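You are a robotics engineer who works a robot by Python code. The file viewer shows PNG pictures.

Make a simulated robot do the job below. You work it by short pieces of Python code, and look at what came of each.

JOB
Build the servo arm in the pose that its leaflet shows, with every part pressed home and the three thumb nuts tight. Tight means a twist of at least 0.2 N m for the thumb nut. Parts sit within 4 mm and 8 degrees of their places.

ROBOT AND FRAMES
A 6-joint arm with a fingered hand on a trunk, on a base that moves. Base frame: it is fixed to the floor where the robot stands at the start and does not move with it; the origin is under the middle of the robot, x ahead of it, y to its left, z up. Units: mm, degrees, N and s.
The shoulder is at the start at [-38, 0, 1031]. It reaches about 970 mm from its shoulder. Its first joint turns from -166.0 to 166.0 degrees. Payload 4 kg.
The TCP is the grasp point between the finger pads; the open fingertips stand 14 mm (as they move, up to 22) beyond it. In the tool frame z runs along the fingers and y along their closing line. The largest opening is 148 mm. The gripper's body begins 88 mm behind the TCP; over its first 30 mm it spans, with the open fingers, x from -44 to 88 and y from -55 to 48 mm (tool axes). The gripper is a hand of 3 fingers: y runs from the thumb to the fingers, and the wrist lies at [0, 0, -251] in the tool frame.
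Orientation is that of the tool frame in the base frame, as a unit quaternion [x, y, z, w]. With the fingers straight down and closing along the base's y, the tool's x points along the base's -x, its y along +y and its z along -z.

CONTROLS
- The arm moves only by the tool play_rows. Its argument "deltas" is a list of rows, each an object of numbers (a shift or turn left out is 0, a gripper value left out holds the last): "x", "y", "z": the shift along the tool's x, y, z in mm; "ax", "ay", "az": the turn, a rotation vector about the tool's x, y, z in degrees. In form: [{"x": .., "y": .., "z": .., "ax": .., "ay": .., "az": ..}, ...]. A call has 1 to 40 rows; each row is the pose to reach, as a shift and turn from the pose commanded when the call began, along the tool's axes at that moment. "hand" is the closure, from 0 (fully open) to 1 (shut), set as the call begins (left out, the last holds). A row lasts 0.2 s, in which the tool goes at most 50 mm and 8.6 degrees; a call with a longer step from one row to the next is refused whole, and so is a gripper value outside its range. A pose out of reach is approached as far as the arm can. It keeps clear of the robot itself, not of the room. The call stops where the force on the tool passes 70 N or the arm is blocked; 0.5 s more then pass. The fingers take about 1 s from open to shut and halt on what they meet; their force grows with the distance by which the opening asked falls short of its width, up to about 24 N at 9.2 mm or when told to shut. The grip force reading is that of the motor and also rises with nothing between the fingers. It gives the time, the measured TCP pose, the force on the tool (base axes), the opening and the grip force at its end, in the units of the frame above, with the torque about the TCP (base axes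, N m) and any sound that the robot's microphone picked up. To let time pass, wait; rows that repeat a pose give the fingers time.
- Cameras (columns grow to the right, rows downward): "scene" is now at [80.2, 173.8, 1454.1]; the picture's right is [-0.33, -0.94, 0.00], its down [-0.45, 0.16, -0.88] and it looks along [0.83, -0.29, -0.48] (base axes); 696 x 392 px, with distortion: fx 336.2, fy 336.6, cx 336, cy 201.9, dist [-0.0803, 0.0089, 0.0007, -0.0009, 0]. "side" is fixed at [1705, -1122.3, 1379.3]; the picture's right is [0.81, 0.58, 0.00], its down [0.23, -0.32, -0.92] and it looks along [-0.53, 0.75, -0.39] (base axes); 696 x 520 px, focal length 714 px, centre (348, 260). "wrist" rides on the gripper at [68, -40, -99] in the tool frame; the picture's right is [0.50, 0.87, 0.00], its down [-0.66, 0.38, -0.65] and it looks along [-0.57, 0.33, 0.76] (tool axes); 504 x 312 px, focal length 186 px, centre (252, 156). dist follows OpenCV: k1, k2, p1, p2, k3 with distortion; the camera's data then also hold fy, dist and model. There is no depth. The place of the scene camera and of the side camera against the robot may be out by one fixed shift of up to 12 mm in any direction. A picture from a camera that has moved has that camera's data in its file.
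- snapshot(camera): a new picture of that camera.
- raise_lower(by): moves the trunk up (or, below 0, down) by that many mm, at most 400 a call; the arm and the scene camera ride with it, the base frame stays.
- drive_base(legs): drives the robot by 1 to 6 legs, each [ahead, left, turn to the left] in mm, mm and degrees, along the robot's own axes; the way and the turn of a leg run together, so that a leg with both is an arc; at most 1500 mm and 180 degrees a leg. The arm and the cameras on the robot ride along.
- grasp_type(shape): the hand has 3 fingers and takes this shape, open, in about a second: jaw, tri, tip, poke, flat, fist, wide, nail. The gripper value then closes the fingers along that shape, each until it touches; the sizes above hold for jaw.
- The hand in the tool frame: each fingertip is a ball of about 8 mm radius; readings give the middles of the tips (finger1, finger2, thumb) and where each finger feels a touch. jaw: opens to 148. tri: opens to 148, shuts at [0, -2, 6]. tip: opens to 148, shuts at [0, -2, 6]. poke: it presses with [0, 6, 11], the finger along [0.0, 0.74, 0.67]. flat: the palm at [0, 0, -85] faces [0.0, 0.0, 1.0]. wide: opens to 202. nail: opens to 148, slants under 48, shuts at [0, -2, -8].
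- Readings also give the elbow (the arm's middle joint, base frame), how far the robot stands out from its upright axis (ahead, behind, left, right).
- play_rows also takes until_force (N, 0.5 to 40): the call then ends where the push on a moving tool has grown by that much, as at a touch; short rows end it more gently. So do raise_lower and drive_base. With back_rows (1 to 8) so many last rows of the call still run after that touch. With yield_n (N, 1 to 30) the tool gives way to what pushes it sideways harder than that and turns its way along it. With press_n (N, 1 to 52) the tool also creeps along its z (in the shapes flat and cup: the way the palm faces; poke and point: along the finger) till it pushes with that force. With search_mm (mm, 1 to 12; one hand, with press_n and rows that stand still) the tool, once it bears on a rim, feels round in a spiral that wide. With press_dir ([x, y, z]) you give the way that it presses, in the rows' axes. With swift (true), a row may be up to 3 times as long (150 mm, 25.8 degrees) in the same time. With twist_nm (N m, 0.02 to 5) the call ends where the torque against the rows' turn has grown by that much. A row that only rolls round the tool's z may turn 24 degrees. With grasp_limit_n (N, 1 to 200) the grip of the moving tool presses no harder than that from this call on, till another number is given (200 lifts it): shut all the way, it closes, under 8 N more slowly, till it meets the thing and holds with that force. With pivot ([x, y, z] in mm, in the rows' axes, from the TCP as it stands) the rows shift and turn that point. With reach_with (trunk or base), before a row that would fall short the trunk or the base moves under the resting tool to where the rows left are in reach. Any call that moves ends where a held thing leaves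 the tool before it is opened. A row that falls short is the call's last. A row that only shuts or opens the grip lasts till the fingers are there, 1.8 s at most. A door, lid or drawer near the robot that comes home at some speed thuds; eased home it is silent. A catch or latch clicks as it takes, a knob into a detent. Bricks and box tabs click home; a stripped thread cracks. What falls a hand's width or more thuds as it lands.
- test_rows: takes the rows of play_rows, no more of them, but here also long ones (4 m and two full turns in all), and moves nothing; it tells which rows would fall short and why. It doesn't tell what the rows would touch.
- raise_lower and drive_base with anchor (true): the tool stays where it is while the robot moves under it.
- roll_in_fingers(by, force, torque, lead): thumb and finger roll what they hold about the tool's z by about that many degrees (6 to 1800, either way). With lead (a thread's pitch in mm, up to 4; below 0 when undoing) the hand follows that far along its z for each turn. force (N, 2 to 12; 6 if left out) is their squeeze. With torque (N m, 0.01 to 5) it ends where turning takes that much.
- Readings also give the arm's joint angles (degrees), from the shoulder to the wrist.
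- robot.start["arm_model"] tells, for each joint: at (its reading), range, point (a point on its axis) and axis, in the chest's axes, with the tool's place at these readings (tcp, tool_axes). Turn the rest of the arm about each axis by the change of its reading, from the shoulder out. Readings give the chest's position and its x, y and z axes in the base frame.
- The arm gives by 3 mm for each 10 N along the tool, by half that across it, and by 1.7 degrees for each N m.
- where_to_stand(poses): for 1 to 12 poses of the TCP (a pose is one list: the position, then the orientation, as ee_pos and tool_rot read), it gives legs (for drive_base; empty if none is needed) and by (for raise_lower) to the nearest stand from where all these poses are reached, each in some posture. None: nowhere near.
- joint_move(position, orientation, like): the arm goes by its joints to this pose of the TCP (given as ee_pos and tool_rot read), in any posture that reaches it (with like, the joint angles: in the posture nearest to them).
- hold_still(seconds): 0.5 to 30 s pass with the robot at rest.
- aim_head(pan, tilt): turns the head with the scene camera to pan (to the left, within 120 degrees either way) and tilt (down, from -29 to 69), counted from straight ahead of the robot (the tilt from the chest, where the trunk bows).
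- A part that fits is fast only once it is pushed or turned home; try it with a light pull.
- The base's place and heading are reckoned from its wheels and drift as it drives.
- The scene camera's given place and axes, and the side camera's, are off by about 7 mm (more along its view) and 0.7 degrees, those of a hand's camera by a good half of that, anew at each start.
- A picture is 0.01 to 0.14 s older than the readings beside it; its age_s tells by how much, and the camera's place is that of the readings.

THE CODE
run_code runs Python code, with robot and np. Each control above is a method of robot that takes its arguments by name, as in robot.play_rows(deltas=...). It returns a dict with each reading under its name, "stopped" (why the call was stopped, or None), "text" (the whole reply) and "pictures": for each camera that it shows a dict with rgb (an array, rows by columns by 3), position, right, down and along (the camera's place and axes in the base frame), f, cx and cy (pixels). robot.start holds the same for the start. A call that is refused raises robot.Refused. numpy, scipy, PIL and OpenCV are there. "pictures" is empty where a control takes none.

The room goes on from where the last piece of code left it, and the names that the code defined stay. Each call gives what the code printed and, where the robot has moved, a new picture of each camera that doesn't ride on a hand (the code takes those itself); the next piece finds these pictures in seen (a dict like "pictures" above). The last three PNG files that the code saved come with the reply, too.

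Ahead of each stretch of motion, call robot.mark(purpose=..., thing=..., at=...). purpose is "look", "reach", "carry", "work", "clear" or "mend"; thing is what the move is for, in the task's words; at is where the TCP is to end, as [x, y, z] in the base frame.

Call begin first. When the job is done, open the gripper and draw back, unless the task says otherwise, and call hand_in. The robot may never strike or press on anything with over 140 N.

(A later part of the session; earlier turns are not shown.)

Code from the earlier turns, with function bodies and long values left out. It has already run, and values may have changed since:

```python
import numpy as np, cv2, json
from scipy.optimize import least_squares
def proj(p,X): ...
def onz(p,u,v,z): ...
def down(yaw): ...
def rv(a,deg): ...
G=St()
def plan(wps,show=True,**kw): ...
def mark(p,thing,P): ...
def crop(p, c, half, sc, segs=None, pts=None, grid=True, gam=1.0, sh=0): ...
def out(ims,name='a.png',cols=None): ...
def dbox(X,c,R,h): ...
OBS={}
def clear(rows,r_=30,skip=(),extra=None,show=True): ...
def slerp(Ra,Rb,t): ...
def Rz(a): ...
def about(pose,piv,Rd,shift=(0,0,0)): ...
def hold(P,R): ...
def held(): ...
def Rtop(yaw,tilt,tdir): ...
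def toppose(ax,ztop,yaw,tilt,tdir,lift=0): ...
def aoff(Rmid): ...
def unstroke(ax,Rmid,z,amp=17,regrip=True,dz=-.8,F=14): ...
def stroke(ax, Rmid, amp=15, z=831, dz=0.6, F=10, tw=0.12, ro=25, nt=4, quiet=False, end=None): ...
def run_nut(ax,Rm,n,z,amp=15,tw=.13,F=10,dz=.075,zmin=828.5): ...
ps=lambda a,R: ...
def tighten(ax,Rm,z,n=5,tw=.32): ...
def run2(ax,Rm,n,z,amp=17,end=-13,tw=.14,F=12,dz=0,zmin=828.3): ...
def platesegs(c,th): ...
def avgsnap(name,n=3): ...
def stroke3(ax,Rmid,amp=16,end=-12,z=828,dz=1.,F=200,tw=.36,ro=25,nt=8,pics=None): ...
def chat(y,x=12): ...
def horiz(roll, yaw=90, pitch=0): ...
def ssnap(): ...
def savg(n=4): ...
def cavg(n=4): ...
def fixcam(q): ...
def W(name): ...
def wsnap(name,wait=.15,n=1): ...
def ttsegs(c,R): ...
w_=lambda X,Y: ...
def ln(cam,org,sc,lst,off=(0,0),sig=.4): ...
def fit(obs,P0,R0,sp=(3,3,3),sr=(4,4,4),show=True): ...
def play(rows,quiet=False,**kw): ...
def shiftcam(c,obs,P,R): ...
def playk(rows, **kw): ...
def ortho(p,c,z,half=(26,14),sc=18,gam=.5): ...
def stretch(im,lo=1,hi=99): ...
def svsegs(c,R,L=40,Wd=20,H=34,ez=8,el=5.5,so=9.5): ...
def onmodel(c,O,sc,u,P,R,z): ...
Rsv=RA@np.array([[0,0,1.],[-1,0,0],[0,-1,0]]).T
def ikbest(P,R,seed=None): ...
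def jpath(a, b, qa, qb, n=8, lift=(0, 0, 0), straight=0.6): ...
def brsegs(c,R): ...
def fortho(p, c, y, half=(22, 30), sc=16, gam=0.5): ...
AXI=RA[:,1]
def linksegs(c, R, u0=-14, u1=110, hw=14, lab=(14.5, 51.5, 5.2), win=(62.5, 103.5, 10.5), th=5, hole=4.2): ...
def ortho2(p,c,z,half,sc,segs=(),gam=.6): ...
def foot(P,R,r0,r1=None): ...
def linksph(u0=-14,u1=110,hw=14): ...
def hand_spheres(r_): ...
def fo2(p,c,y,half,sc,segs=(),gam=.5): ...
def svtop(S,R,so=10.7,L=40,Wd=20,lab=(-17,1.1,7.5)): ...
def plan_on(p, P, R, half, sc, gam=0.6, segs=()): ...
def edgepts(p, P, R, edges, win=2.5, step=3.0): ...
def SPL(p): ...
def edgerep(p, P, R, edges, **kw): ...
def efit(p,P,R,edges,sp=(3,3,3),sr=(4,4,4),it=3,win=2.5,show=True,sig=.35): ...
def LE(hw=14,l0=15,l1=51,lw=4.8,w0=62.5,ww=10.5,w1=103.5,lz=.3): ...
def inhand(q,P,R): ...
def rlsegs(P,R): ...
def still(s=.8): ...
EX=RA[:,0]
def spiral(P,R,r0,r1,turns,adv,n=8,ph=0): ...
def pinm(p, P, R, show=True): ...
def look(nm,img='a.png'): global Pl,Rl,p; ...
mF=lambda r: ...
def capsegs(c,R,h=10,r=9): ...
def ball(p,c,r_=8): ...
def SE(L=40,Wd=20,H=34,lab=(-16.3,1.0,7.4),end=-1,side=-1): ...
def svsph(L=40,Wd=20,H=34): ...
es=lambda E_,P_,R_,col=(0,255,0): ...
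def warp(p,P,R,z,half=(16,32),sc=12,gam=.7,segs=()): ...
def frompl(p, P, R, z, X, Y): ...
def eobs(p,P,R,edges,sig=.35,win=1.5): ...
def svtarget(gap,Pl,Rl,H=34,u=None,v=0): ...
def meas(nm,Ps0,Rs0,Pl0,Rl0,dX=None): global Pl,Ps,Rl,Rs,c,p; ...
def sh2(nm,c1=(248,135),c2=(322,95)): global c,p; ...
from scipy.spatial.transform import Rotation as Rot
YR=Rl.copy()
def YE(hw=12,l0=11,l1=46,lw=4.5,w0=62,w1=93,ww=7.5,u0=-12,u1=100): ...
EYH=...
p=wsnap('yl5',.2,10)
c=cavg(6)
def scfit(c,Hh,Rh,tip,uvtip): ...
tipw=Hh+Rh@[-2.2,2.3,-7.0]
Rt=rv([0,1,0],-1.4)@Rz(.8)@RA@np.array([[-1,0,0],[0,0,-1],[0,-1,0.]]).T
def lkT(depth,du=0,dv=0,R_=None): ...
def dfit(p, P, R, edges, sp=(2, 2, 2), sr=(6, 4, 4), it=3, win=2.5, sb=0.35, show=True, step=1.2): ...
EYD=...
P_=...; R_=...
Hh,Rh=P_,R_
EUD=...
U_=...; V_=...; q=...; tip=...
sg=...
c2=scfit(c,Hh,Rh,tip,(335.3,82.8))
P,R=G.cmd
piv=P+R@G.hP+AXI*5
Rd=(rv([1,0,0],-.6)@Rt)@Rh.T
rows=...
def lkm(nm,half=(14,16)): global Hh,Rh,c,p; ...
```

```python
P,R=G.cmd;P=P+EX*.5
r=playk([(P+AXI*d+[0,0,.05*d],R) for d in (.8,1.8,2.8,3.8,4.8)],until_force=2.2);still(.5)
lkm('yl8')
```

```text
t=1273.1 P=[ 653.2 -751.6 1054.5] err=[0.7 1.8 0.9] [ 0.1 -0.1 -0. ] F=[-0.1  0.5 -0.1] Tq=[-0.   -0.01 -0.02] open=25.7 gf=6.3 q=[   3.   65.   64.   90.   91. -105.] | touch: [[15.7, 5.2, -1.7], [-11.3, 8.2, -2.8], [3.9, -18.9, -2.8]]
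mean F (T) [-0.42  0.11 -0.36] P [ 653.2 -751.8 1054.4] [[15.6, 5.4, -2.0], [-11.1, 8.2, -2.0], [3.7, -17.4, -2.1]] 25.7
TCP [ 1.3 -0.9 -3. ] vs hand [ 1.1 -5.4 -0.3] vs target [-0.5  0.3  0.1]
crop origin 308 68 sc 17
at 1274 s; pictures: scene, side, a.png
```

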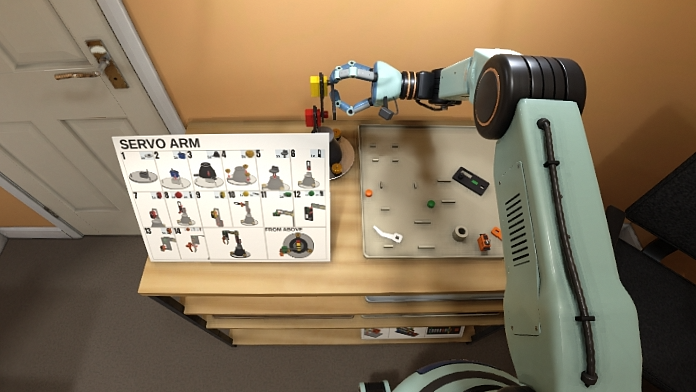

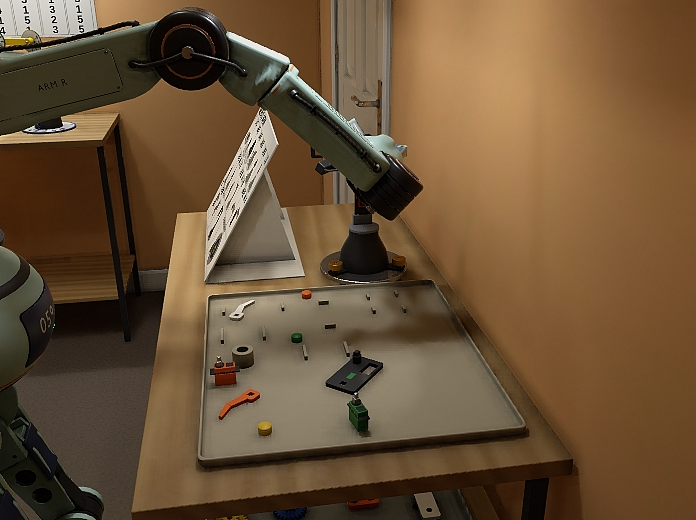

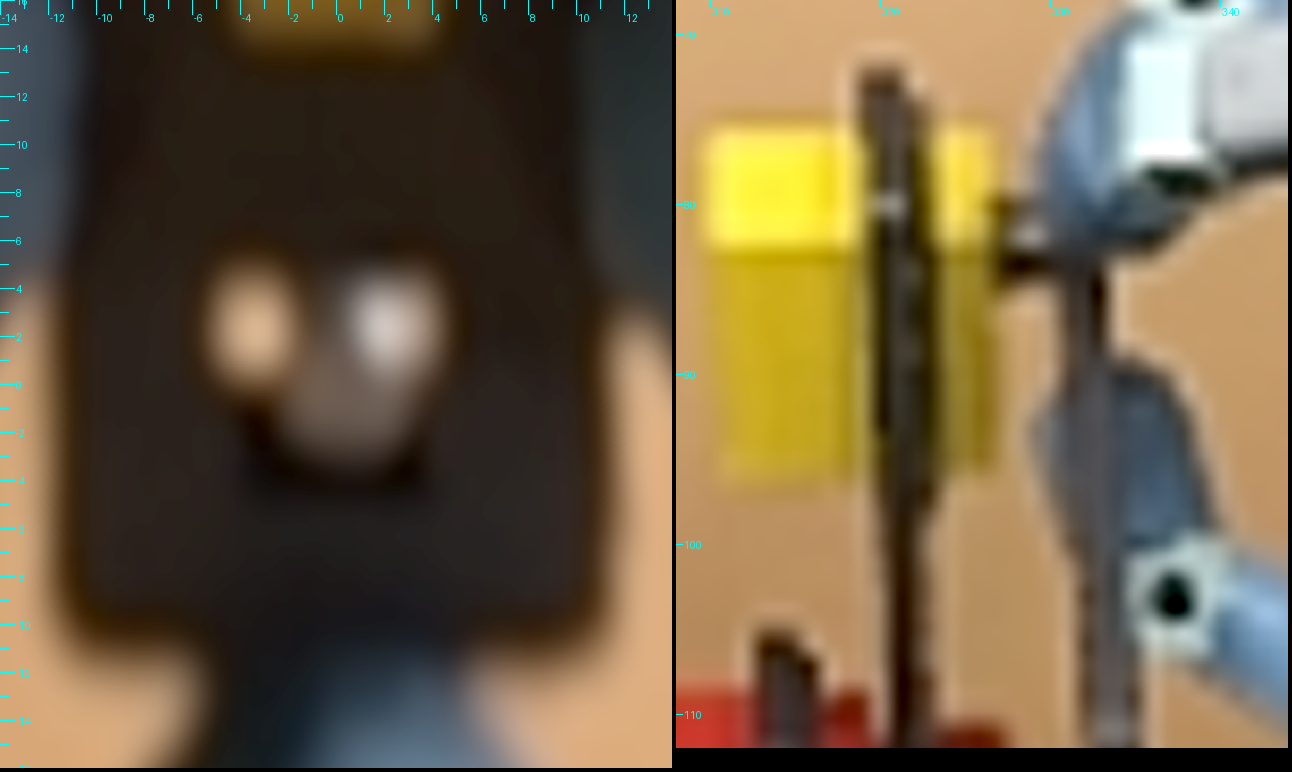

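```python
def upfit(q,Hh,Rh,gap,lean,show=True):
    V0=rv([1,0,0],-lean)@YR
    S_=Hh-Rh[:,2]*(5+gap);U0=S_-V0@[94.8,0,10.4]
    U_,V_=efit(q,U0,V0,EUD[:1]+EUD[2:],sp=(3,.05,3),sr=(.05,1,.05),win=3,show=False);edgerep(q,U_,V_,EUD,step=1.2)
    S2=U_+V_@[94.8,0,10.4+gap];print('gap',gap,'shaft in link frame',(Rh.T@(S2-Hh)).round(2),'roll',np.degrees(Rot.from_matrix(V_@Rsv.T).as_rotvec()).round(2),'link vs upright',np.degrees(Rot.from_matrix(Rh@(V_@Rz(90)).T).as_rotvec()).round(1));return U_,V_
for g in (7.5,8.5,9.5): U_,V_=upfit(p,Hh,Rh,g,1.5)
U_,V_=upfit(p,Hh,Rh,8.3,1.5)
sg=[(x[0] if isinstance(x,tuple) else x,(255,0,255)) for x in rlsegs(U_,V_)]+svsegs(U_+V_@[83.8,0,10.4],V_,so=11)+svsegs(U_+V_@[-11,0,-7],V_,so=11)[:6]
out([crop(p,(185,125),(100,40),7,gam=.6,segs=sg)],'a.png')
q=W('ys13');q2=W('ys10')
out([crop(q,(243,120),(15,15),20,gam=.7),crop(W('ys2'),(236,160),(15,15),20,gam=.7),crop(W('ys9'),(247,143),(15,15),20,gam=.7)],'b.png')
```

```text
rlb 15.00(0.36,65) | ysb 9.80(0.20,11) | ysend 65.27(0.29,2) | rlend -15.87(0.64,11) | rsb 9.82(0.36,29)
gap 7.5 shaft in link frame [ 1.47  1.51 -5.06] roll [-1.21 -1.15  0.02] link vs upright [0.7 0.  0.9]
rlb 15.00(0.28,63) | ysb 9.94(0.53,10) | ysend 64.47(1.09,3) | rlend -13.71(0.31,8) | rsb 9.77(0.36,30)
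gap 8.5 shaft in link frame [ 0.91 -2.48 -5.02] roll [-1.21 -1.18  0.02] link vs upright [0.7 0.1 0.9]
rlb 15.00(0.28,62) | ysb 9.98(0.70,11) | ysend 64.86(1.08,3) | rlend -13.91(0.68,8) | rsb 9.82(0.36,29)
gap 9.5 shaft in link frame [ 0.25 -1.81 -5.  ] roll [-1.21 -1.15  0.03] link vs upright [0.7 0.  0.9]
rlb 15.00(0.28,63) | ysb 9.89(0.56,10) | ysend 64.32(1.08,3) | rlend -13.71(0.30,8) | rsb 9.77(0.36,30)
gap 8.3 shaft in link frame [ 1.04 -2.65 -5.02] roll [-1.21 -1.19  0.02] link vs upright [0.7 0.1 0.9]
crop origin 85 85 sc 7
crop origin 228 105 sc 20
crop origin 221 145 sc 20
crop origin 232 128 sc 20
at 1274 s; pictures: a.png, b.png
```

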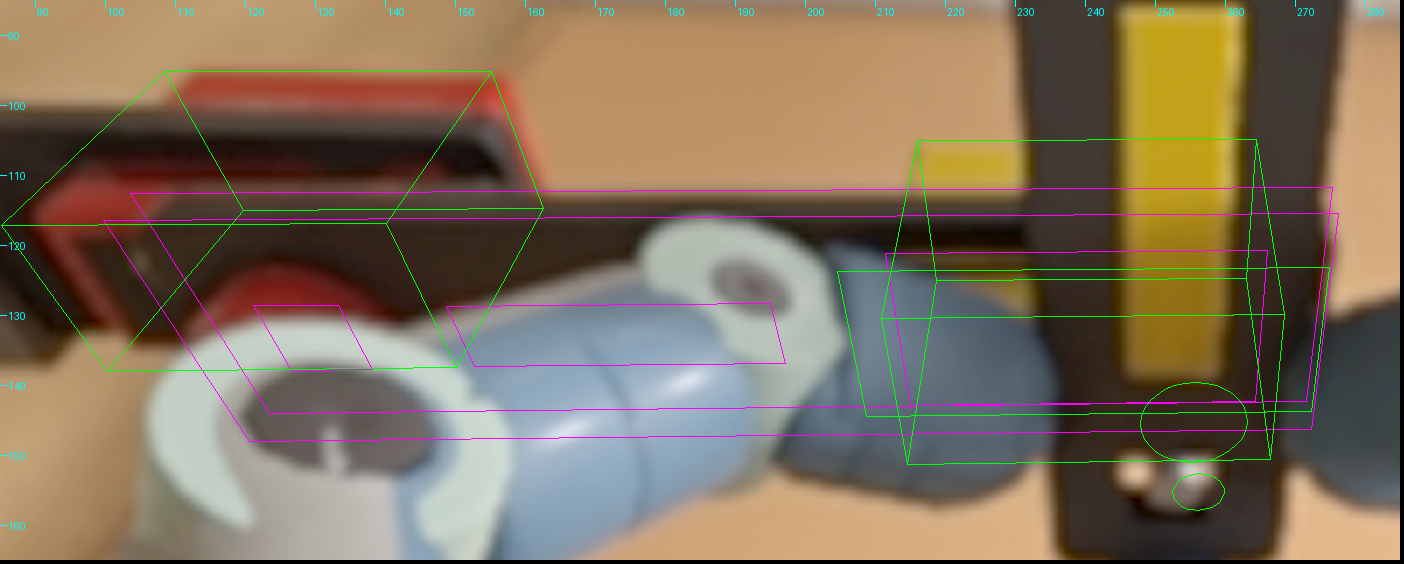

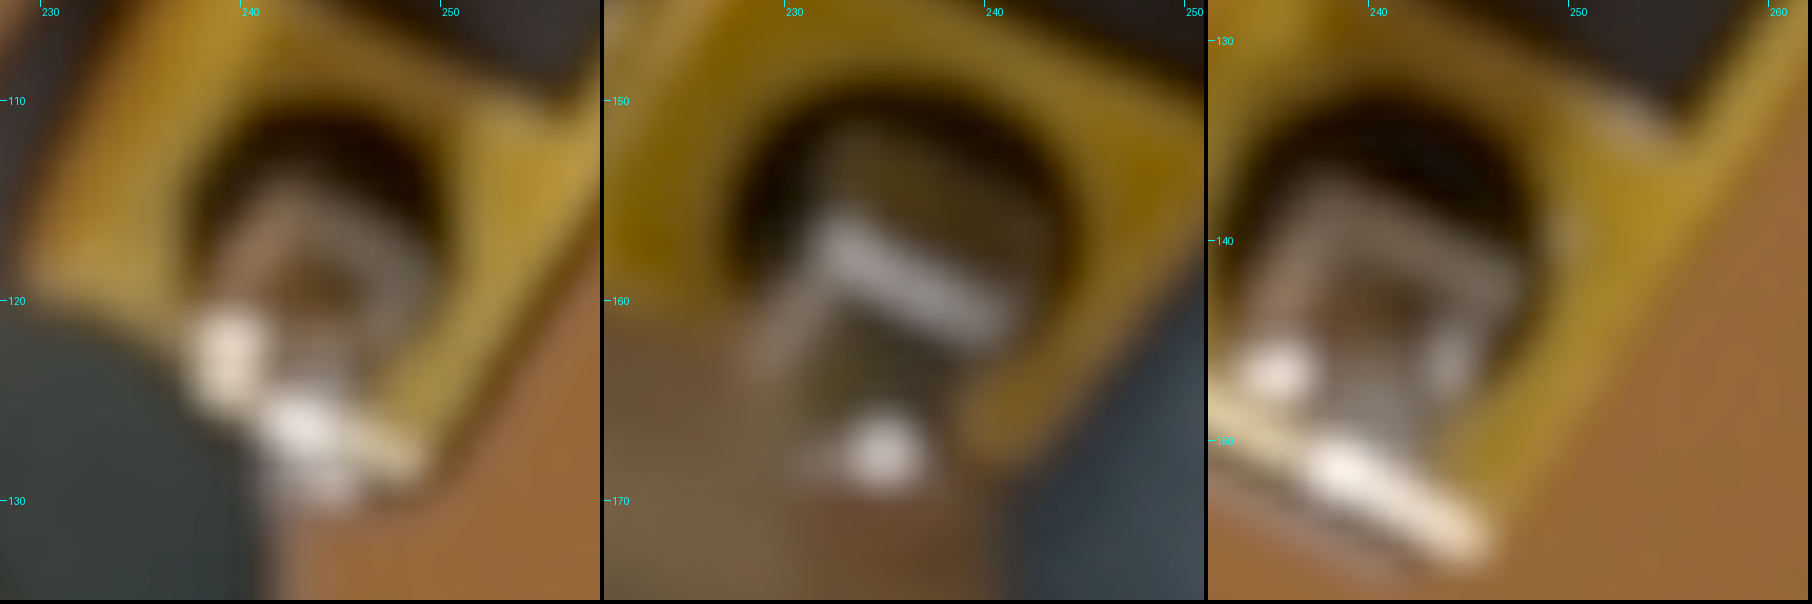

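```python
P,R=G.cmd;P1=P-EX*.7+[0,0,1.15];piv=P+R@G.hP+AXI*5
def pz(P_,a): return about((P_,R),piv+(P_-P),rv([1,0,0],-a)@Rz(-.4*a))
r=playk([pz(P1-AXI*.4,.5),pz(P1,1)]+[pz(P1+AXI*d+[0,0,.06*d],1.2) for d in (.8,1.6,2.4,3.2,4.0)],until_force=2.4);still(.5)
lkm('yl9')
```

```text
t=1275.3 P=[ 652.2 -748.9 1054.7] err=[ 0.5  0.5 -0.4] [ 0.2 -0.1 -0. ] F=[-0.3 -0.8 -0.3] Tq=[0.   0.   0.02] open=25.8 gf=6.0 q=[   3.   64.   65.   90.   90. -105.] | touch: [[15.9, 5.2, -1.9], [-11.9, 7.8, -1.5], [4.8, -17.6, -1.0]]
mean F (T) [ 0.32 -0.14 -0.05] P [ 652.3 -748.9 1054.6] [[15.8, 5.5, -2.4], [-11.2, 7.6, -1.4], [3.6, -18.7, -1.2]] 25.8
TCP [ 1.2 -1.1 -3.1] vs hand [ 0.6 -6.5 -0.6] vs target [-1.1  0.6  0.7]
crop origin 308 68 sc 17
at 1276 s; pictures: scene, side, a.png
```

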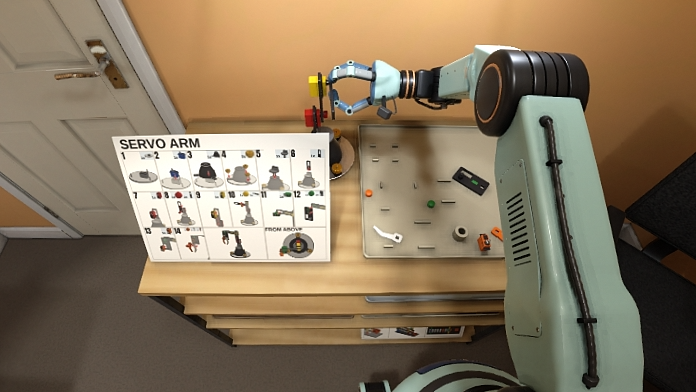

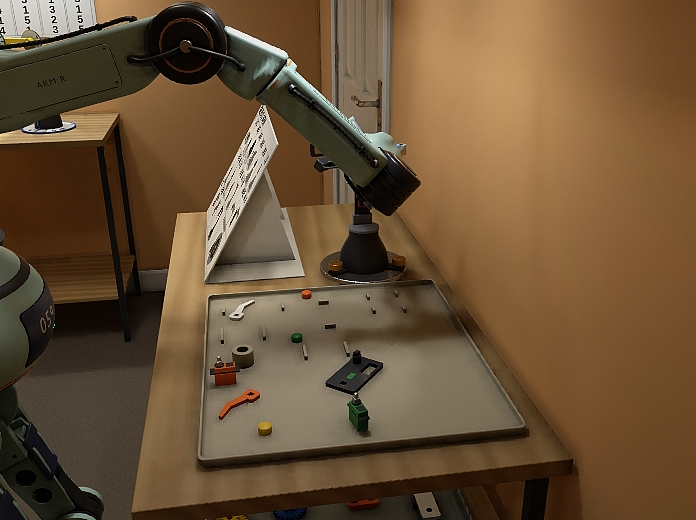

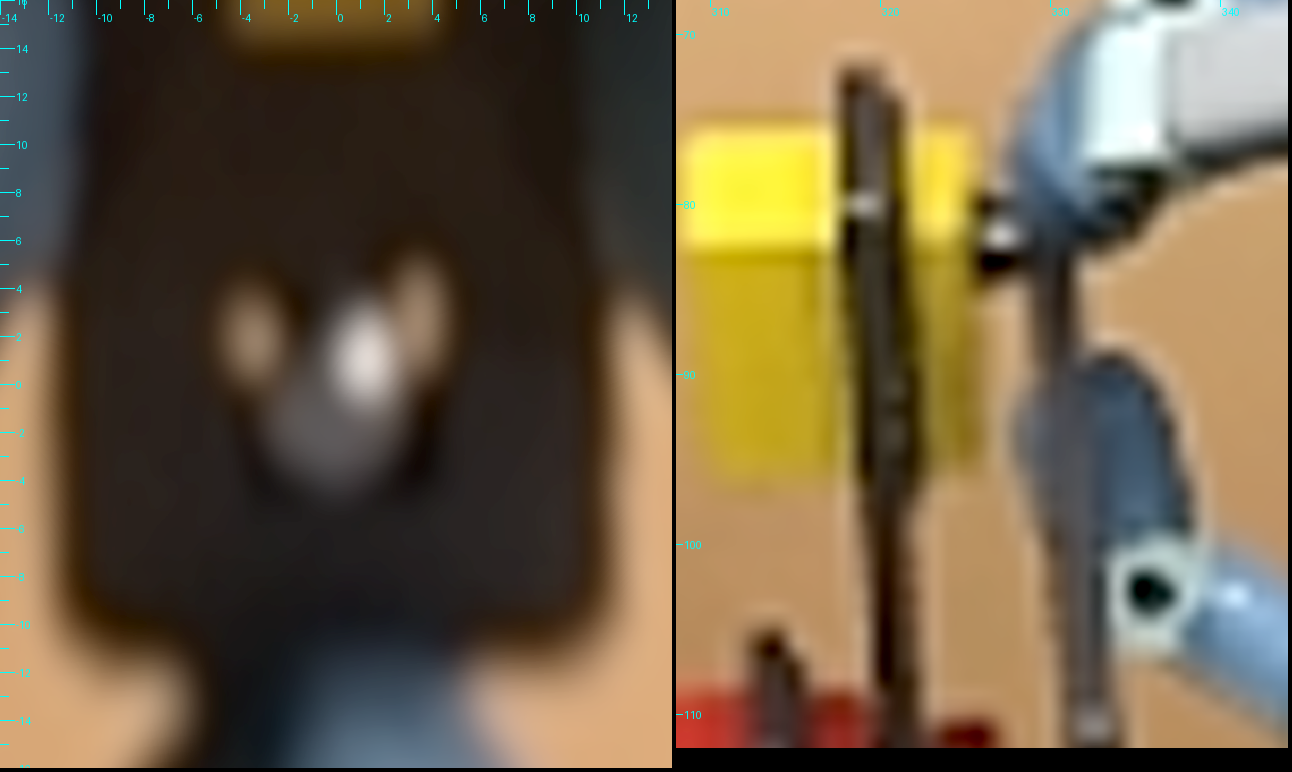

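```python
P,R=G.cmd;piv=P+R@G.hP+AXI*5
def pz(P_,a): return about((P_,R),piv+(P_-P),rv([1,0,0],-a)@Rz(-.3*a))
r=playk([pz(P+AXI*d+[0,0,.1*d],min(1.6,.6*d)) for d in (.8,1.6,2.4,3.2,4.0,4.8)],until_force=2.4);still(.5)
lkm('yl10')
```

```text
t=1277.3 P=[ 651.7 -745.7 1055. ] err=[ 0.  -1.1 -0.6] [0.1 0.3 0. ] F=[ 0.1  0.3 -0.6] Tq=[0.01 0.01 0.  ] open=25.5 gf=5.9 q=[   2.   62.   67.   90.   88. -105.] | touch: [[16.2, 4.3, -1.9], [-13.4, 3.8, -1.7], [3.4, -18.6, -1.3]]
mean F (T) [-0.23 -0.05 -0.41] P [ 651.6 -745.6 1054.8] [[15.6, 3.5, -2.1], [-13.7, 4.3, -1.6], [4.2, -18.1, -1.1]] 25.5
TCP [ 0.9 -0.9 -2.9] vs hand [ 0.9 -5.4  0.6] vs target [-3.  -0.2 -0.9]
crop origin 308 68 sc 17
at 1278 s; pictures: scene, side, a.png
```

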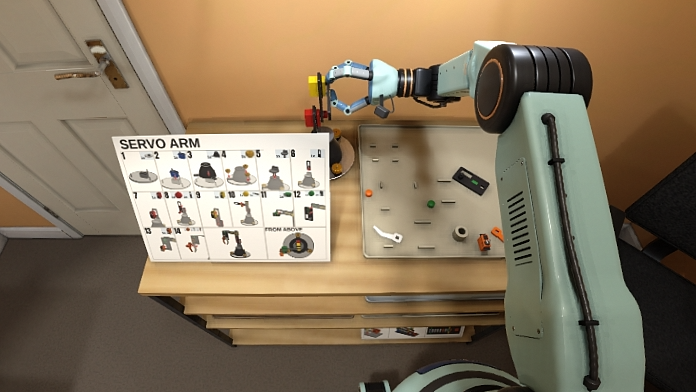

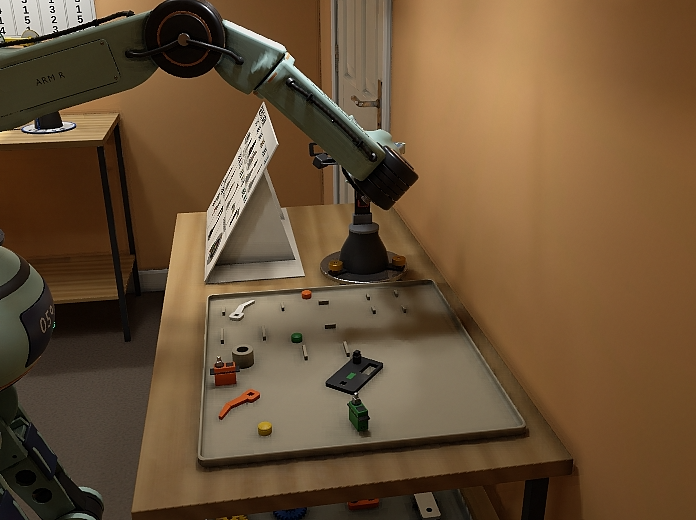

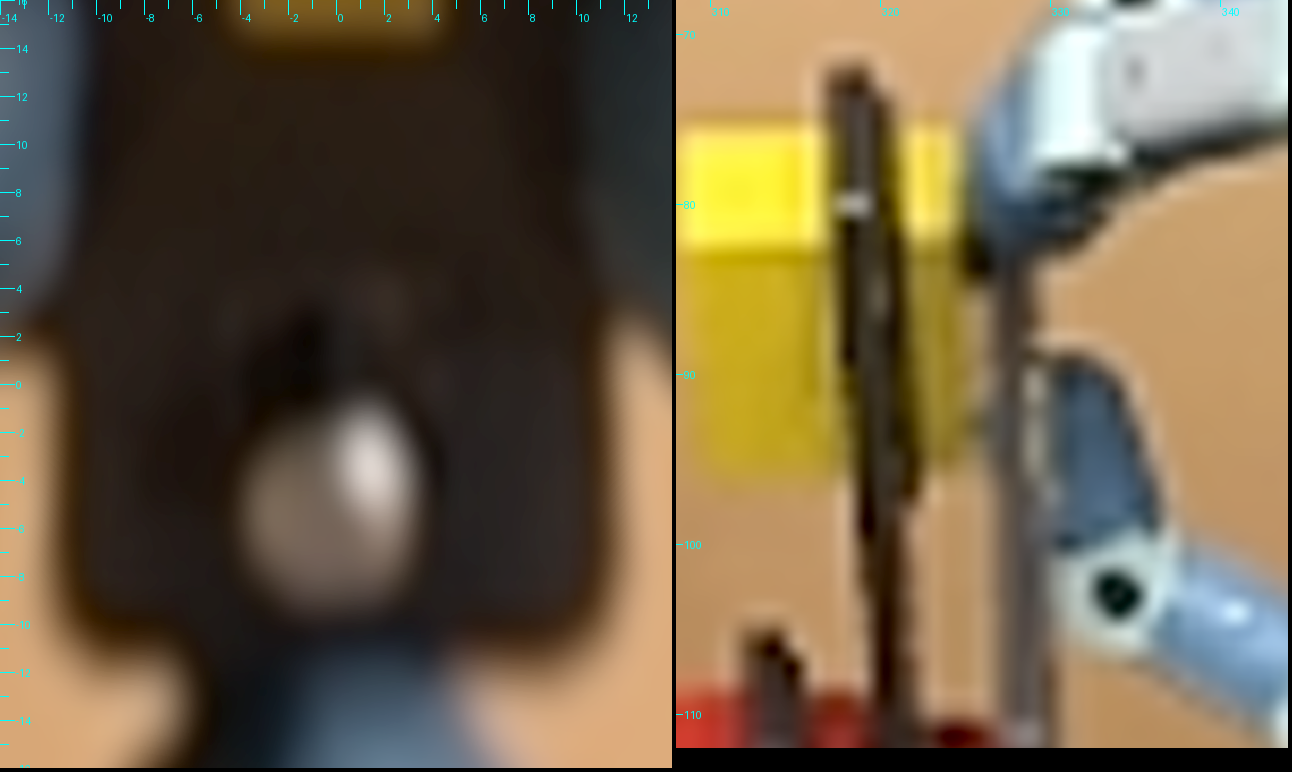

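```python
def arc(P,R,piv,ds,up=.22,pitch=.36,d0=0,yawr=0,D=None):
    D=AXI if D is None else D
    return [about((P,R),piv,rv([1,0,0],-pitch*max(0,d-d0))@Rz(yawr*max(0,d-d0)),D*d+np.array([0,0,up*max(0,d-d0)])) for d in ds]
P,R=G.cmd;piv=P+R@G.hP+AXI*5
r=playk(arc(P,R,piv,[1,2,3,4,5,6,7,8,9,9,9,9],d0=1),hand=1.0,grasp_limit_n=11)
lkm('yl11')
```

```text
t=1280.4 P=[ 652.1 -734.9 1057.6] err=[0.6 0.7 0.1] [-0.2  0.3 -0.2] F=[-0.2 -1.8 -2.8] Tq=[-0.01 -0.04  0.01] open=24.8 gf=10.9 q=[   1.   60.   68.   88.   85. -104.] | mean force: [1.56, -1.49, -3.37] | touch: [[16.2, 4.3, -1.2], [-12.3, 5.7, -0.7], [4.2, -18.5, -0.2]]
TCP [ 0.9 -1.5 -2.9] vs hand [-0.4 -5.7 -0.3] vs target [-4.9  0.7 -0.7]
crop origin 308 68 sc 17
at 1280 s; pictures: scene, side, a.png
```

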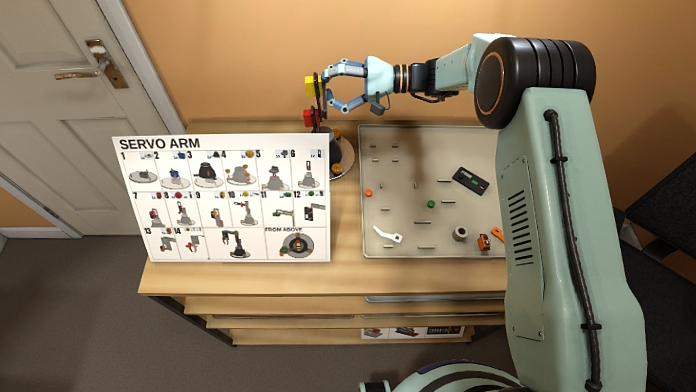

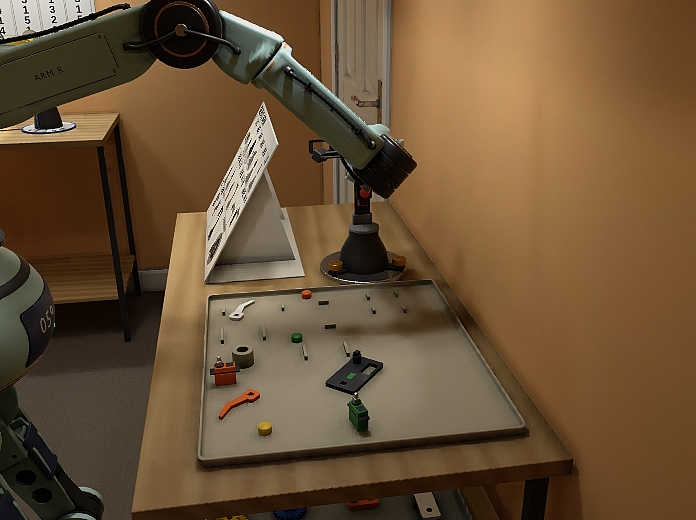

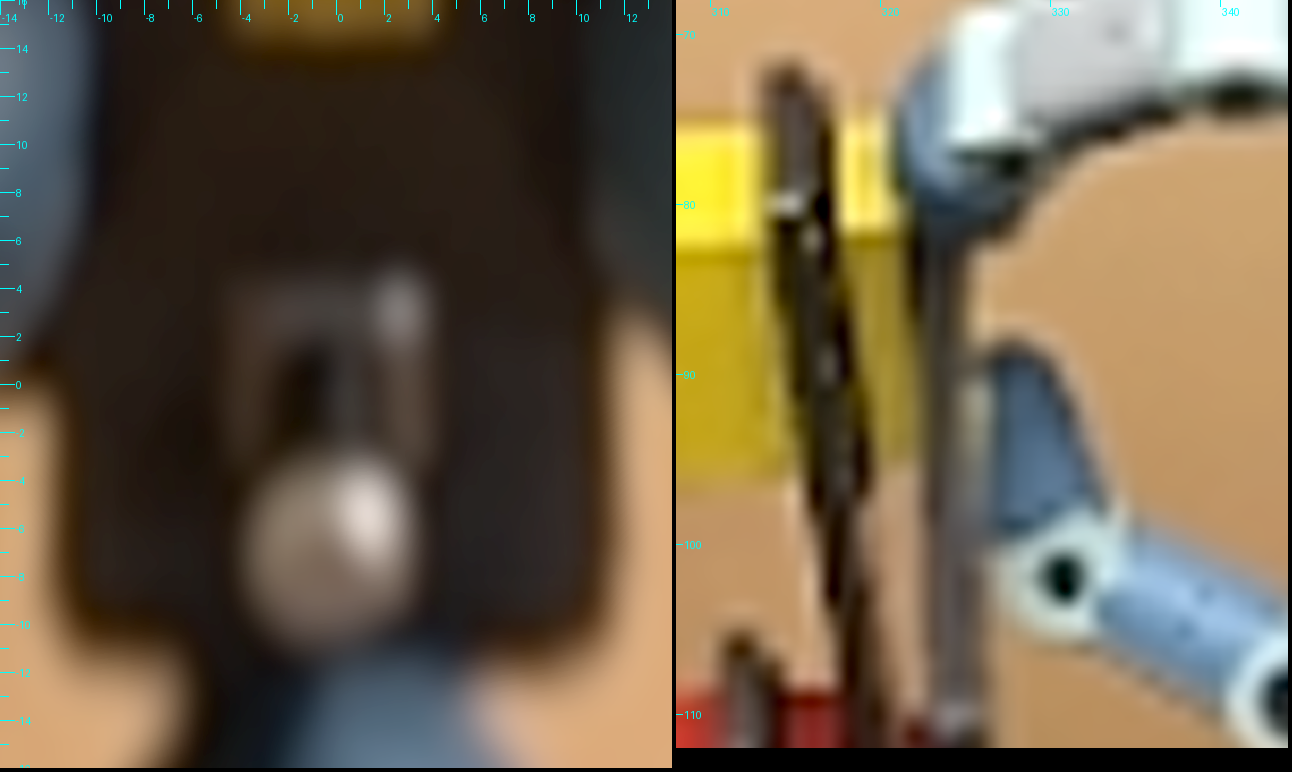

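```python
P,R=G.cmd;piv=P+R@G.hP+AXI*5
rows=[about((P,R),piv,rv([1,0,0],-a),AXI*d+np.array([0,0,z])) for d,z,a in ((.3,-.6,.3),(.8,-.9,.6),(1.5,-.9,.9),(2.2,-.8,1.2),(2.2,-.8,1.2),(2.2,-.8,1.2),(2.2,-.8,1.2),(2.2,-.8,1.2))]
r=playk(rows);print(mF(r))
lkm('yl12')
```

```text
t=1282.0 P=[ 651.7 -734.  1057.7] err=[ 0.2 -0.7  1. ] [ 0.3  0.4 -0.2] F=[ 0.2 -2.8 -2.5] Tq=[ 0.02 -0.02  0.03] open=25.0 gf=10.6 q=[   1.   60.   68.   88.   84. -104.] | mean force: [2.33, -2.45, -1.5] | touch: [[17.2, 4.0, -1.1], [-12.9, 4.2, -2.6], [4.0, -18.6, -1.4]]
[-0.1  -3.38 -1.5 ]
TCP [ 0.7 -1.4 -3.1] vs hand [-0.8 -5.1  0.2] vs target [-5.3  0.2 -1.3]
crop origin 308 68 sc 17
at 1282 s; pictures: scene, side, a.png
```

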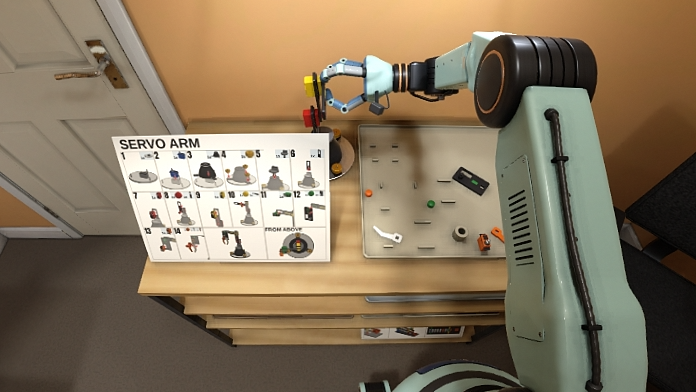

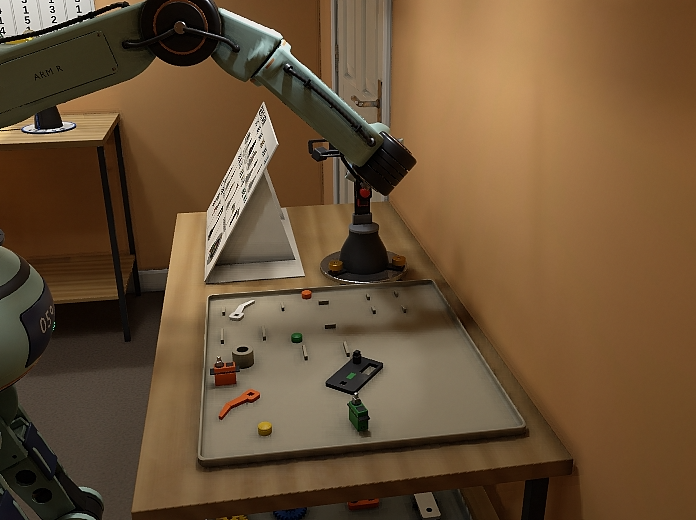

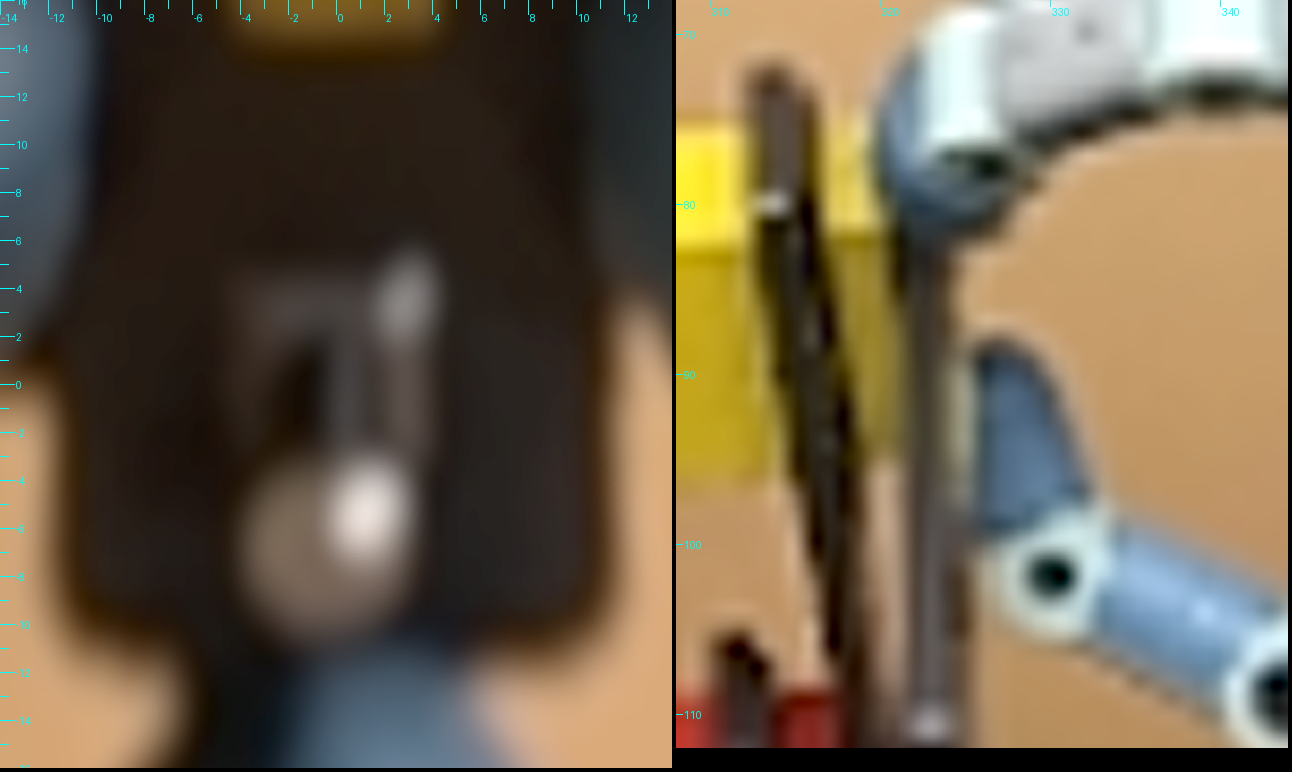

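```python
P,R=G.cmd;piv=P+R@G.hP+AXI*5
rows=[about((P,R),piv,rv([1,0,0],-a)@Rz(a*.5),AXI*d+np.array([0,0,z])) for d,z,a in ((.3,-.5,.5),(.8,-.7,1),(1.3,-.7,1.3))+((1.3,-.7,1.3),)*5]
r=playk(rows);print(mF(r))
lkm('yl13')
```

```text
t=1283.8 P=[ 652.4 -733.1 1057.4] err=[ 1.  -1.1  1.3] [ 0.1  0.1 -0.1] F=[-0.  -4.1  0.5] Tq=[ 0.02 -0.02  0.04] open=25.0 gf=11.1 q=[   1.   60.   68.   86.   83. -103.] | mean force: [2.86, -3.37, 0.75] | touch: [[17.4, 3.2, -0.6], [-12.9, 4.0, -1.2], [4.2, -17.5, -1.5]] | heard: snap
[-0.38 -4.4   0.75]
TCP [ 0.6 -1.5 -3. ] vs hand [-2.4 -4.6  0.4] vs target [-5.2 -0.4 -0.9]
crop origin 308 68 sc 17
at 1284 s; pictures: scene, side, a.png
```

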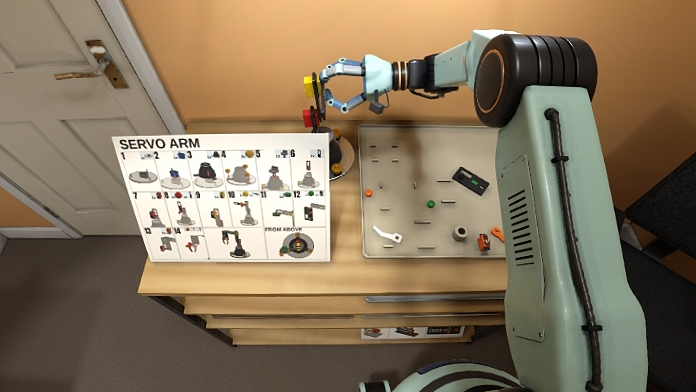

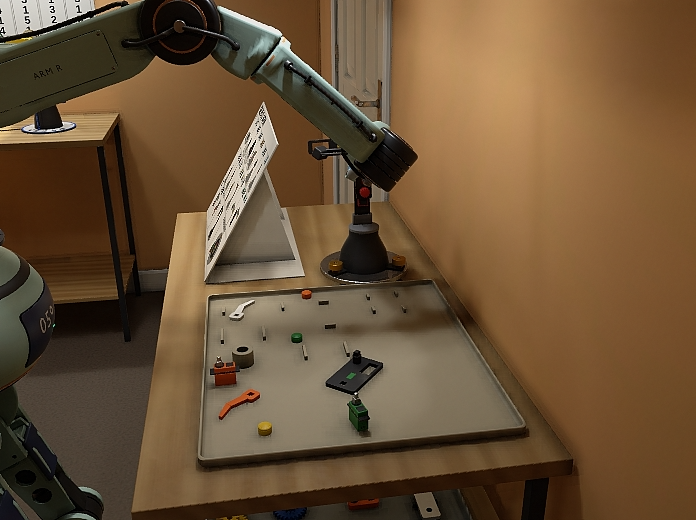

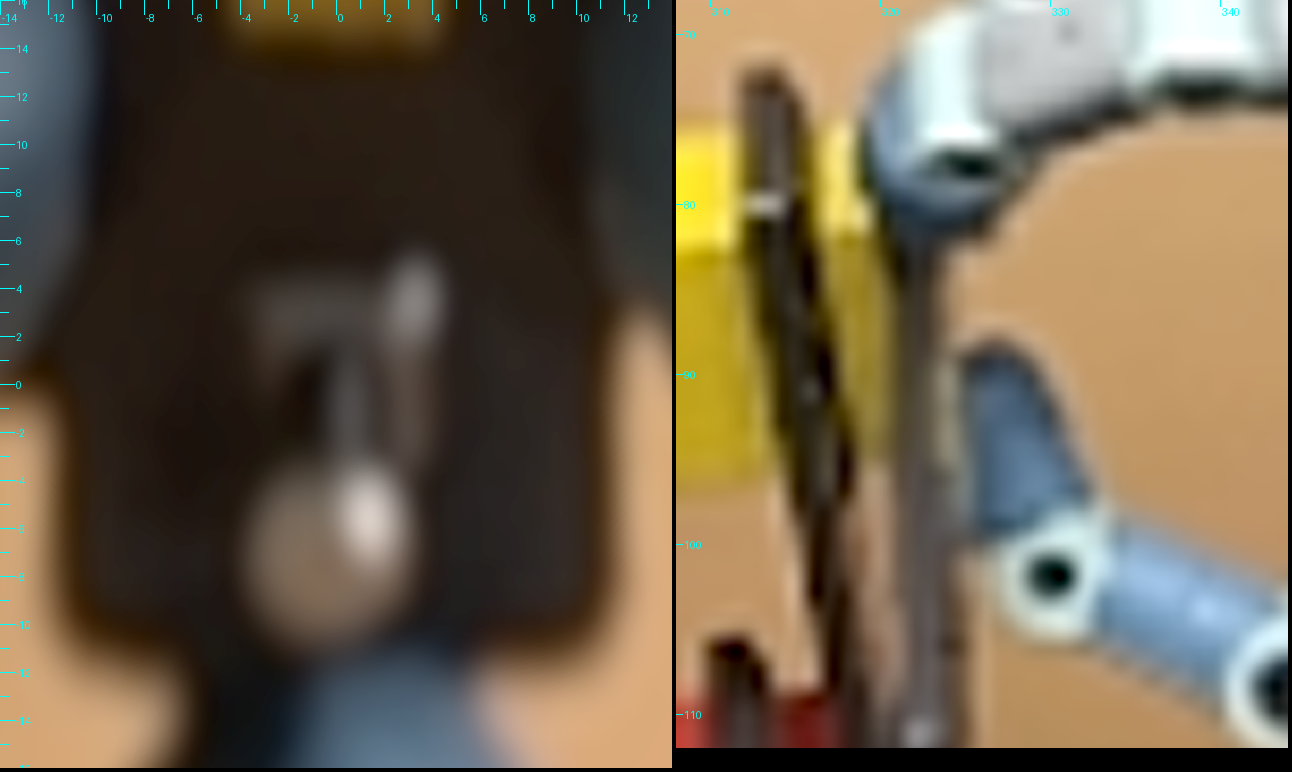

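```python
P,R=G.cmd;piv=P+R@G.hP+AXI*5
mark('clear','yellow link',P-AXI*50)
rows=[about((P,R),piv,rv([1,0,0],.4*d),-AXI*d+np.array([0,0,-max(0,d-3)*.2])) for d in (1.5,4,7,10,13,15,16)]
r=playk(rows)
P,R=G.cmd
r=play([(P,R)]*2+[(P-AXI*d,R) for d in (4,12,22,32)],hand=1-42/148,grasp_limit_n=200)
p=wsnap('yl14',.3,10);c=cavg(6)
H0=Hh+[0,-18,-3.5]
Hh,Rh=efit(p,H0,Rt,EYH[:7],sp=(3,3,3),sr=(1,3,3),win=5,it=4,show=False);Hh,Rh=dfit(p,Hh,Rh,EYD[:11]);print(Hh.round(1),'vs target',np.degrees(Rot.from_matrix(Rh@Rt.T).as_rotvec()).round(1))
out([crop(p,(252,100),(120,100),4,gam=.7,segs=linksegs(Hh,Rh,u0=-12.3,u1=102,hw=12.3,lab=(15.5,49.2,4),win=(64.7,94.5,7.5))),crop(c,(328,100),(25,35),11,gam=.8)],'a.png')
```

```text
t=1285.4 P=[ 652.  -746.7 1054. ] err=[0.3 1.4 0.8] [ 0.2  0.2 -0.1] F=[-0.5 -0.5  2.5] Tq=[0.04 0.01 0.03] open=25.0 gf=11.2 q=[   2.   63.   66.   90.   89. -105.] | touch: [[17.1, 3.4, -0.6], [-13.3, 3.1, -2.1], [3.3, -17.3, -1.4]]
t=1287.6 P=[ 651.8 -780.5 1053.6] err=[-0.5 -0.4  0.4] [-0.   0.3 -0.2] F=[-0.1 -0.6  0.1] Tq=[ 0.02  0.01 -0.02] open=41.1 gf=0.0 q=[   5.   64.   65.   88.   91. -104.]
dfit d [ 0.62  0.04  1.08 -1.14  0.69 -0.07] +- [0.38 0.15 0.64 0.96 0.31 0.06] rms 0.25 {'end': (0.04, 4), 'lab+': (0.08, 36), 'lab-': (0.14, 36), 'lab0': (-0.04, 7), 'lab1': (-0.78, 8), 's+': (-0.07, 85), 's-': (-0.21, 85), 'w0b': (0.47, 14)}
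[ 651.4 -755.4 1051.4] vs target [-0.5 -0.6 -1.4]
crop origin 132 0 sc 4
crop origin 303 65 sc 11
at 1288 s; pictures: scene, side, a.png
```

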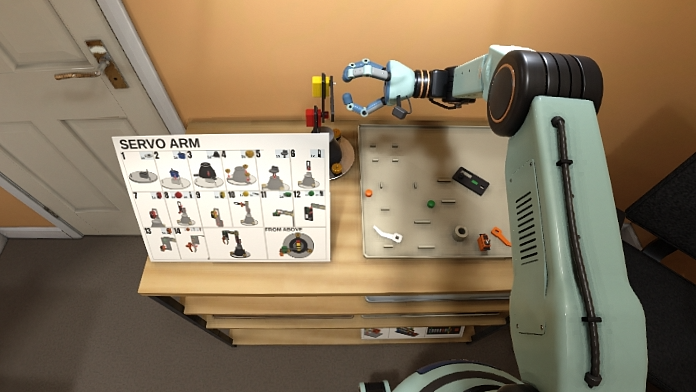

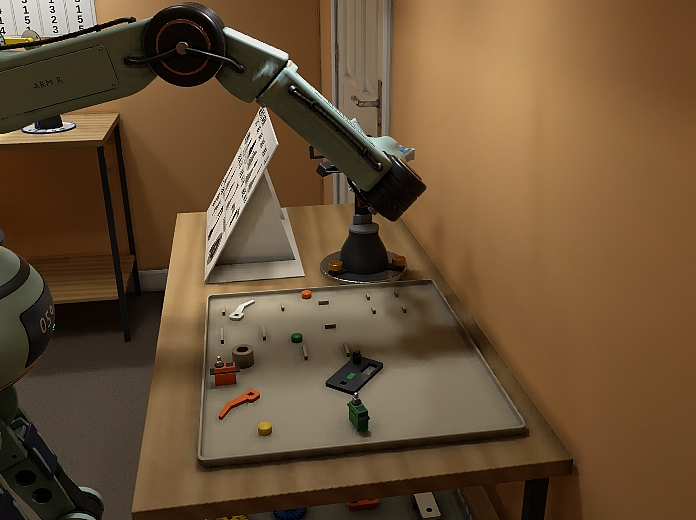

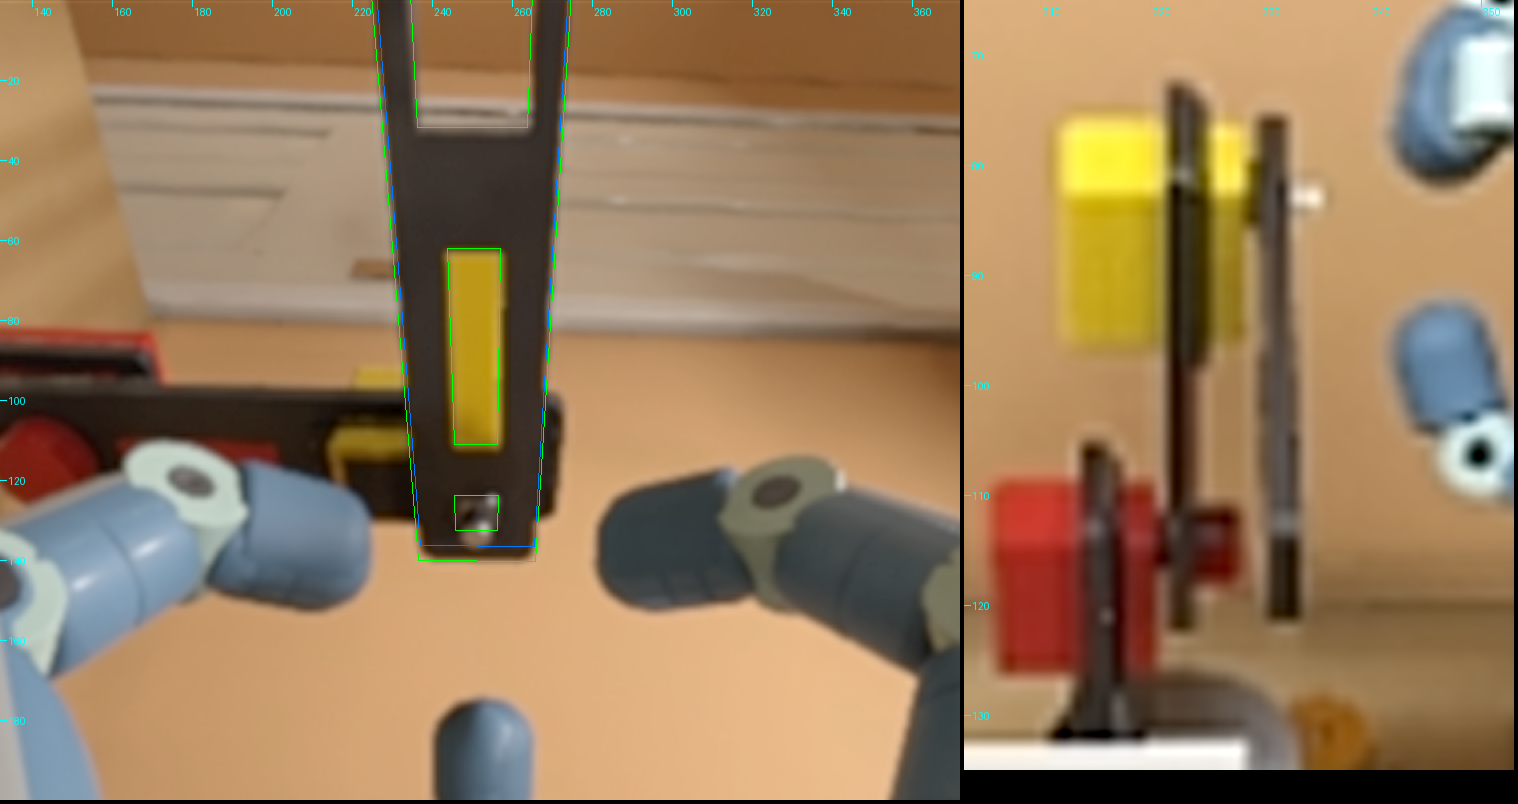

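```python
YH,YHR=Hh.copy(),Rh.copy()
OBS['yl']=lambda X:dbox(X,YH+YHR@[45,0,-2.5],YHR,np.array([57.5,12.3,2.5]))
s=savg(4);print(onz(s,265,425.5,814.8).round(1),onz(W('ys0'),43,13,814.8).round(1))
Cy=np.array([420.,-1229,805])
Rk=down(70);b=(Cy+[0,0,45],Rk);a=(G.cmd[0]-AXI*25,G.cmd[1])
wps=[a]+jpath(a,b,ikbest(*a),ikbest(*b),8,lift=(0,0,25))
rows,e=plan(wps,False,v=45,w=8,rnd=20);clear(rows,29)
out([ortho2(s,(420,-1215),805,(90,80),4,foot(Cy,Rk,25,46),gam=.7),ortho2(W('ys0'),(420,-1215),805,(90,80),4,foot(Cy,Rk,25,46),gam=.7)],'a.png')
```

```text
[  420.7 -1234.6   814.8] [  420.1 -1229.    814.8]
n 14 maxerr 0.02 qmin [   7.   43.   64.    5.   28. -106.] qmax [  31.   64.  104.   87.   93. -102.] end [  31.   44.  104.    5.   28. -106.] maxstep [3. 4. 5. 7. 7. 1.]
{'table': (48.3, 13, 9), 'gsv': (52.9, 13, 16), 'osv': (40.7, 12, 6), 'yl': (47.7, 0, 9)}
at 1288 s; pictures: a.png
```

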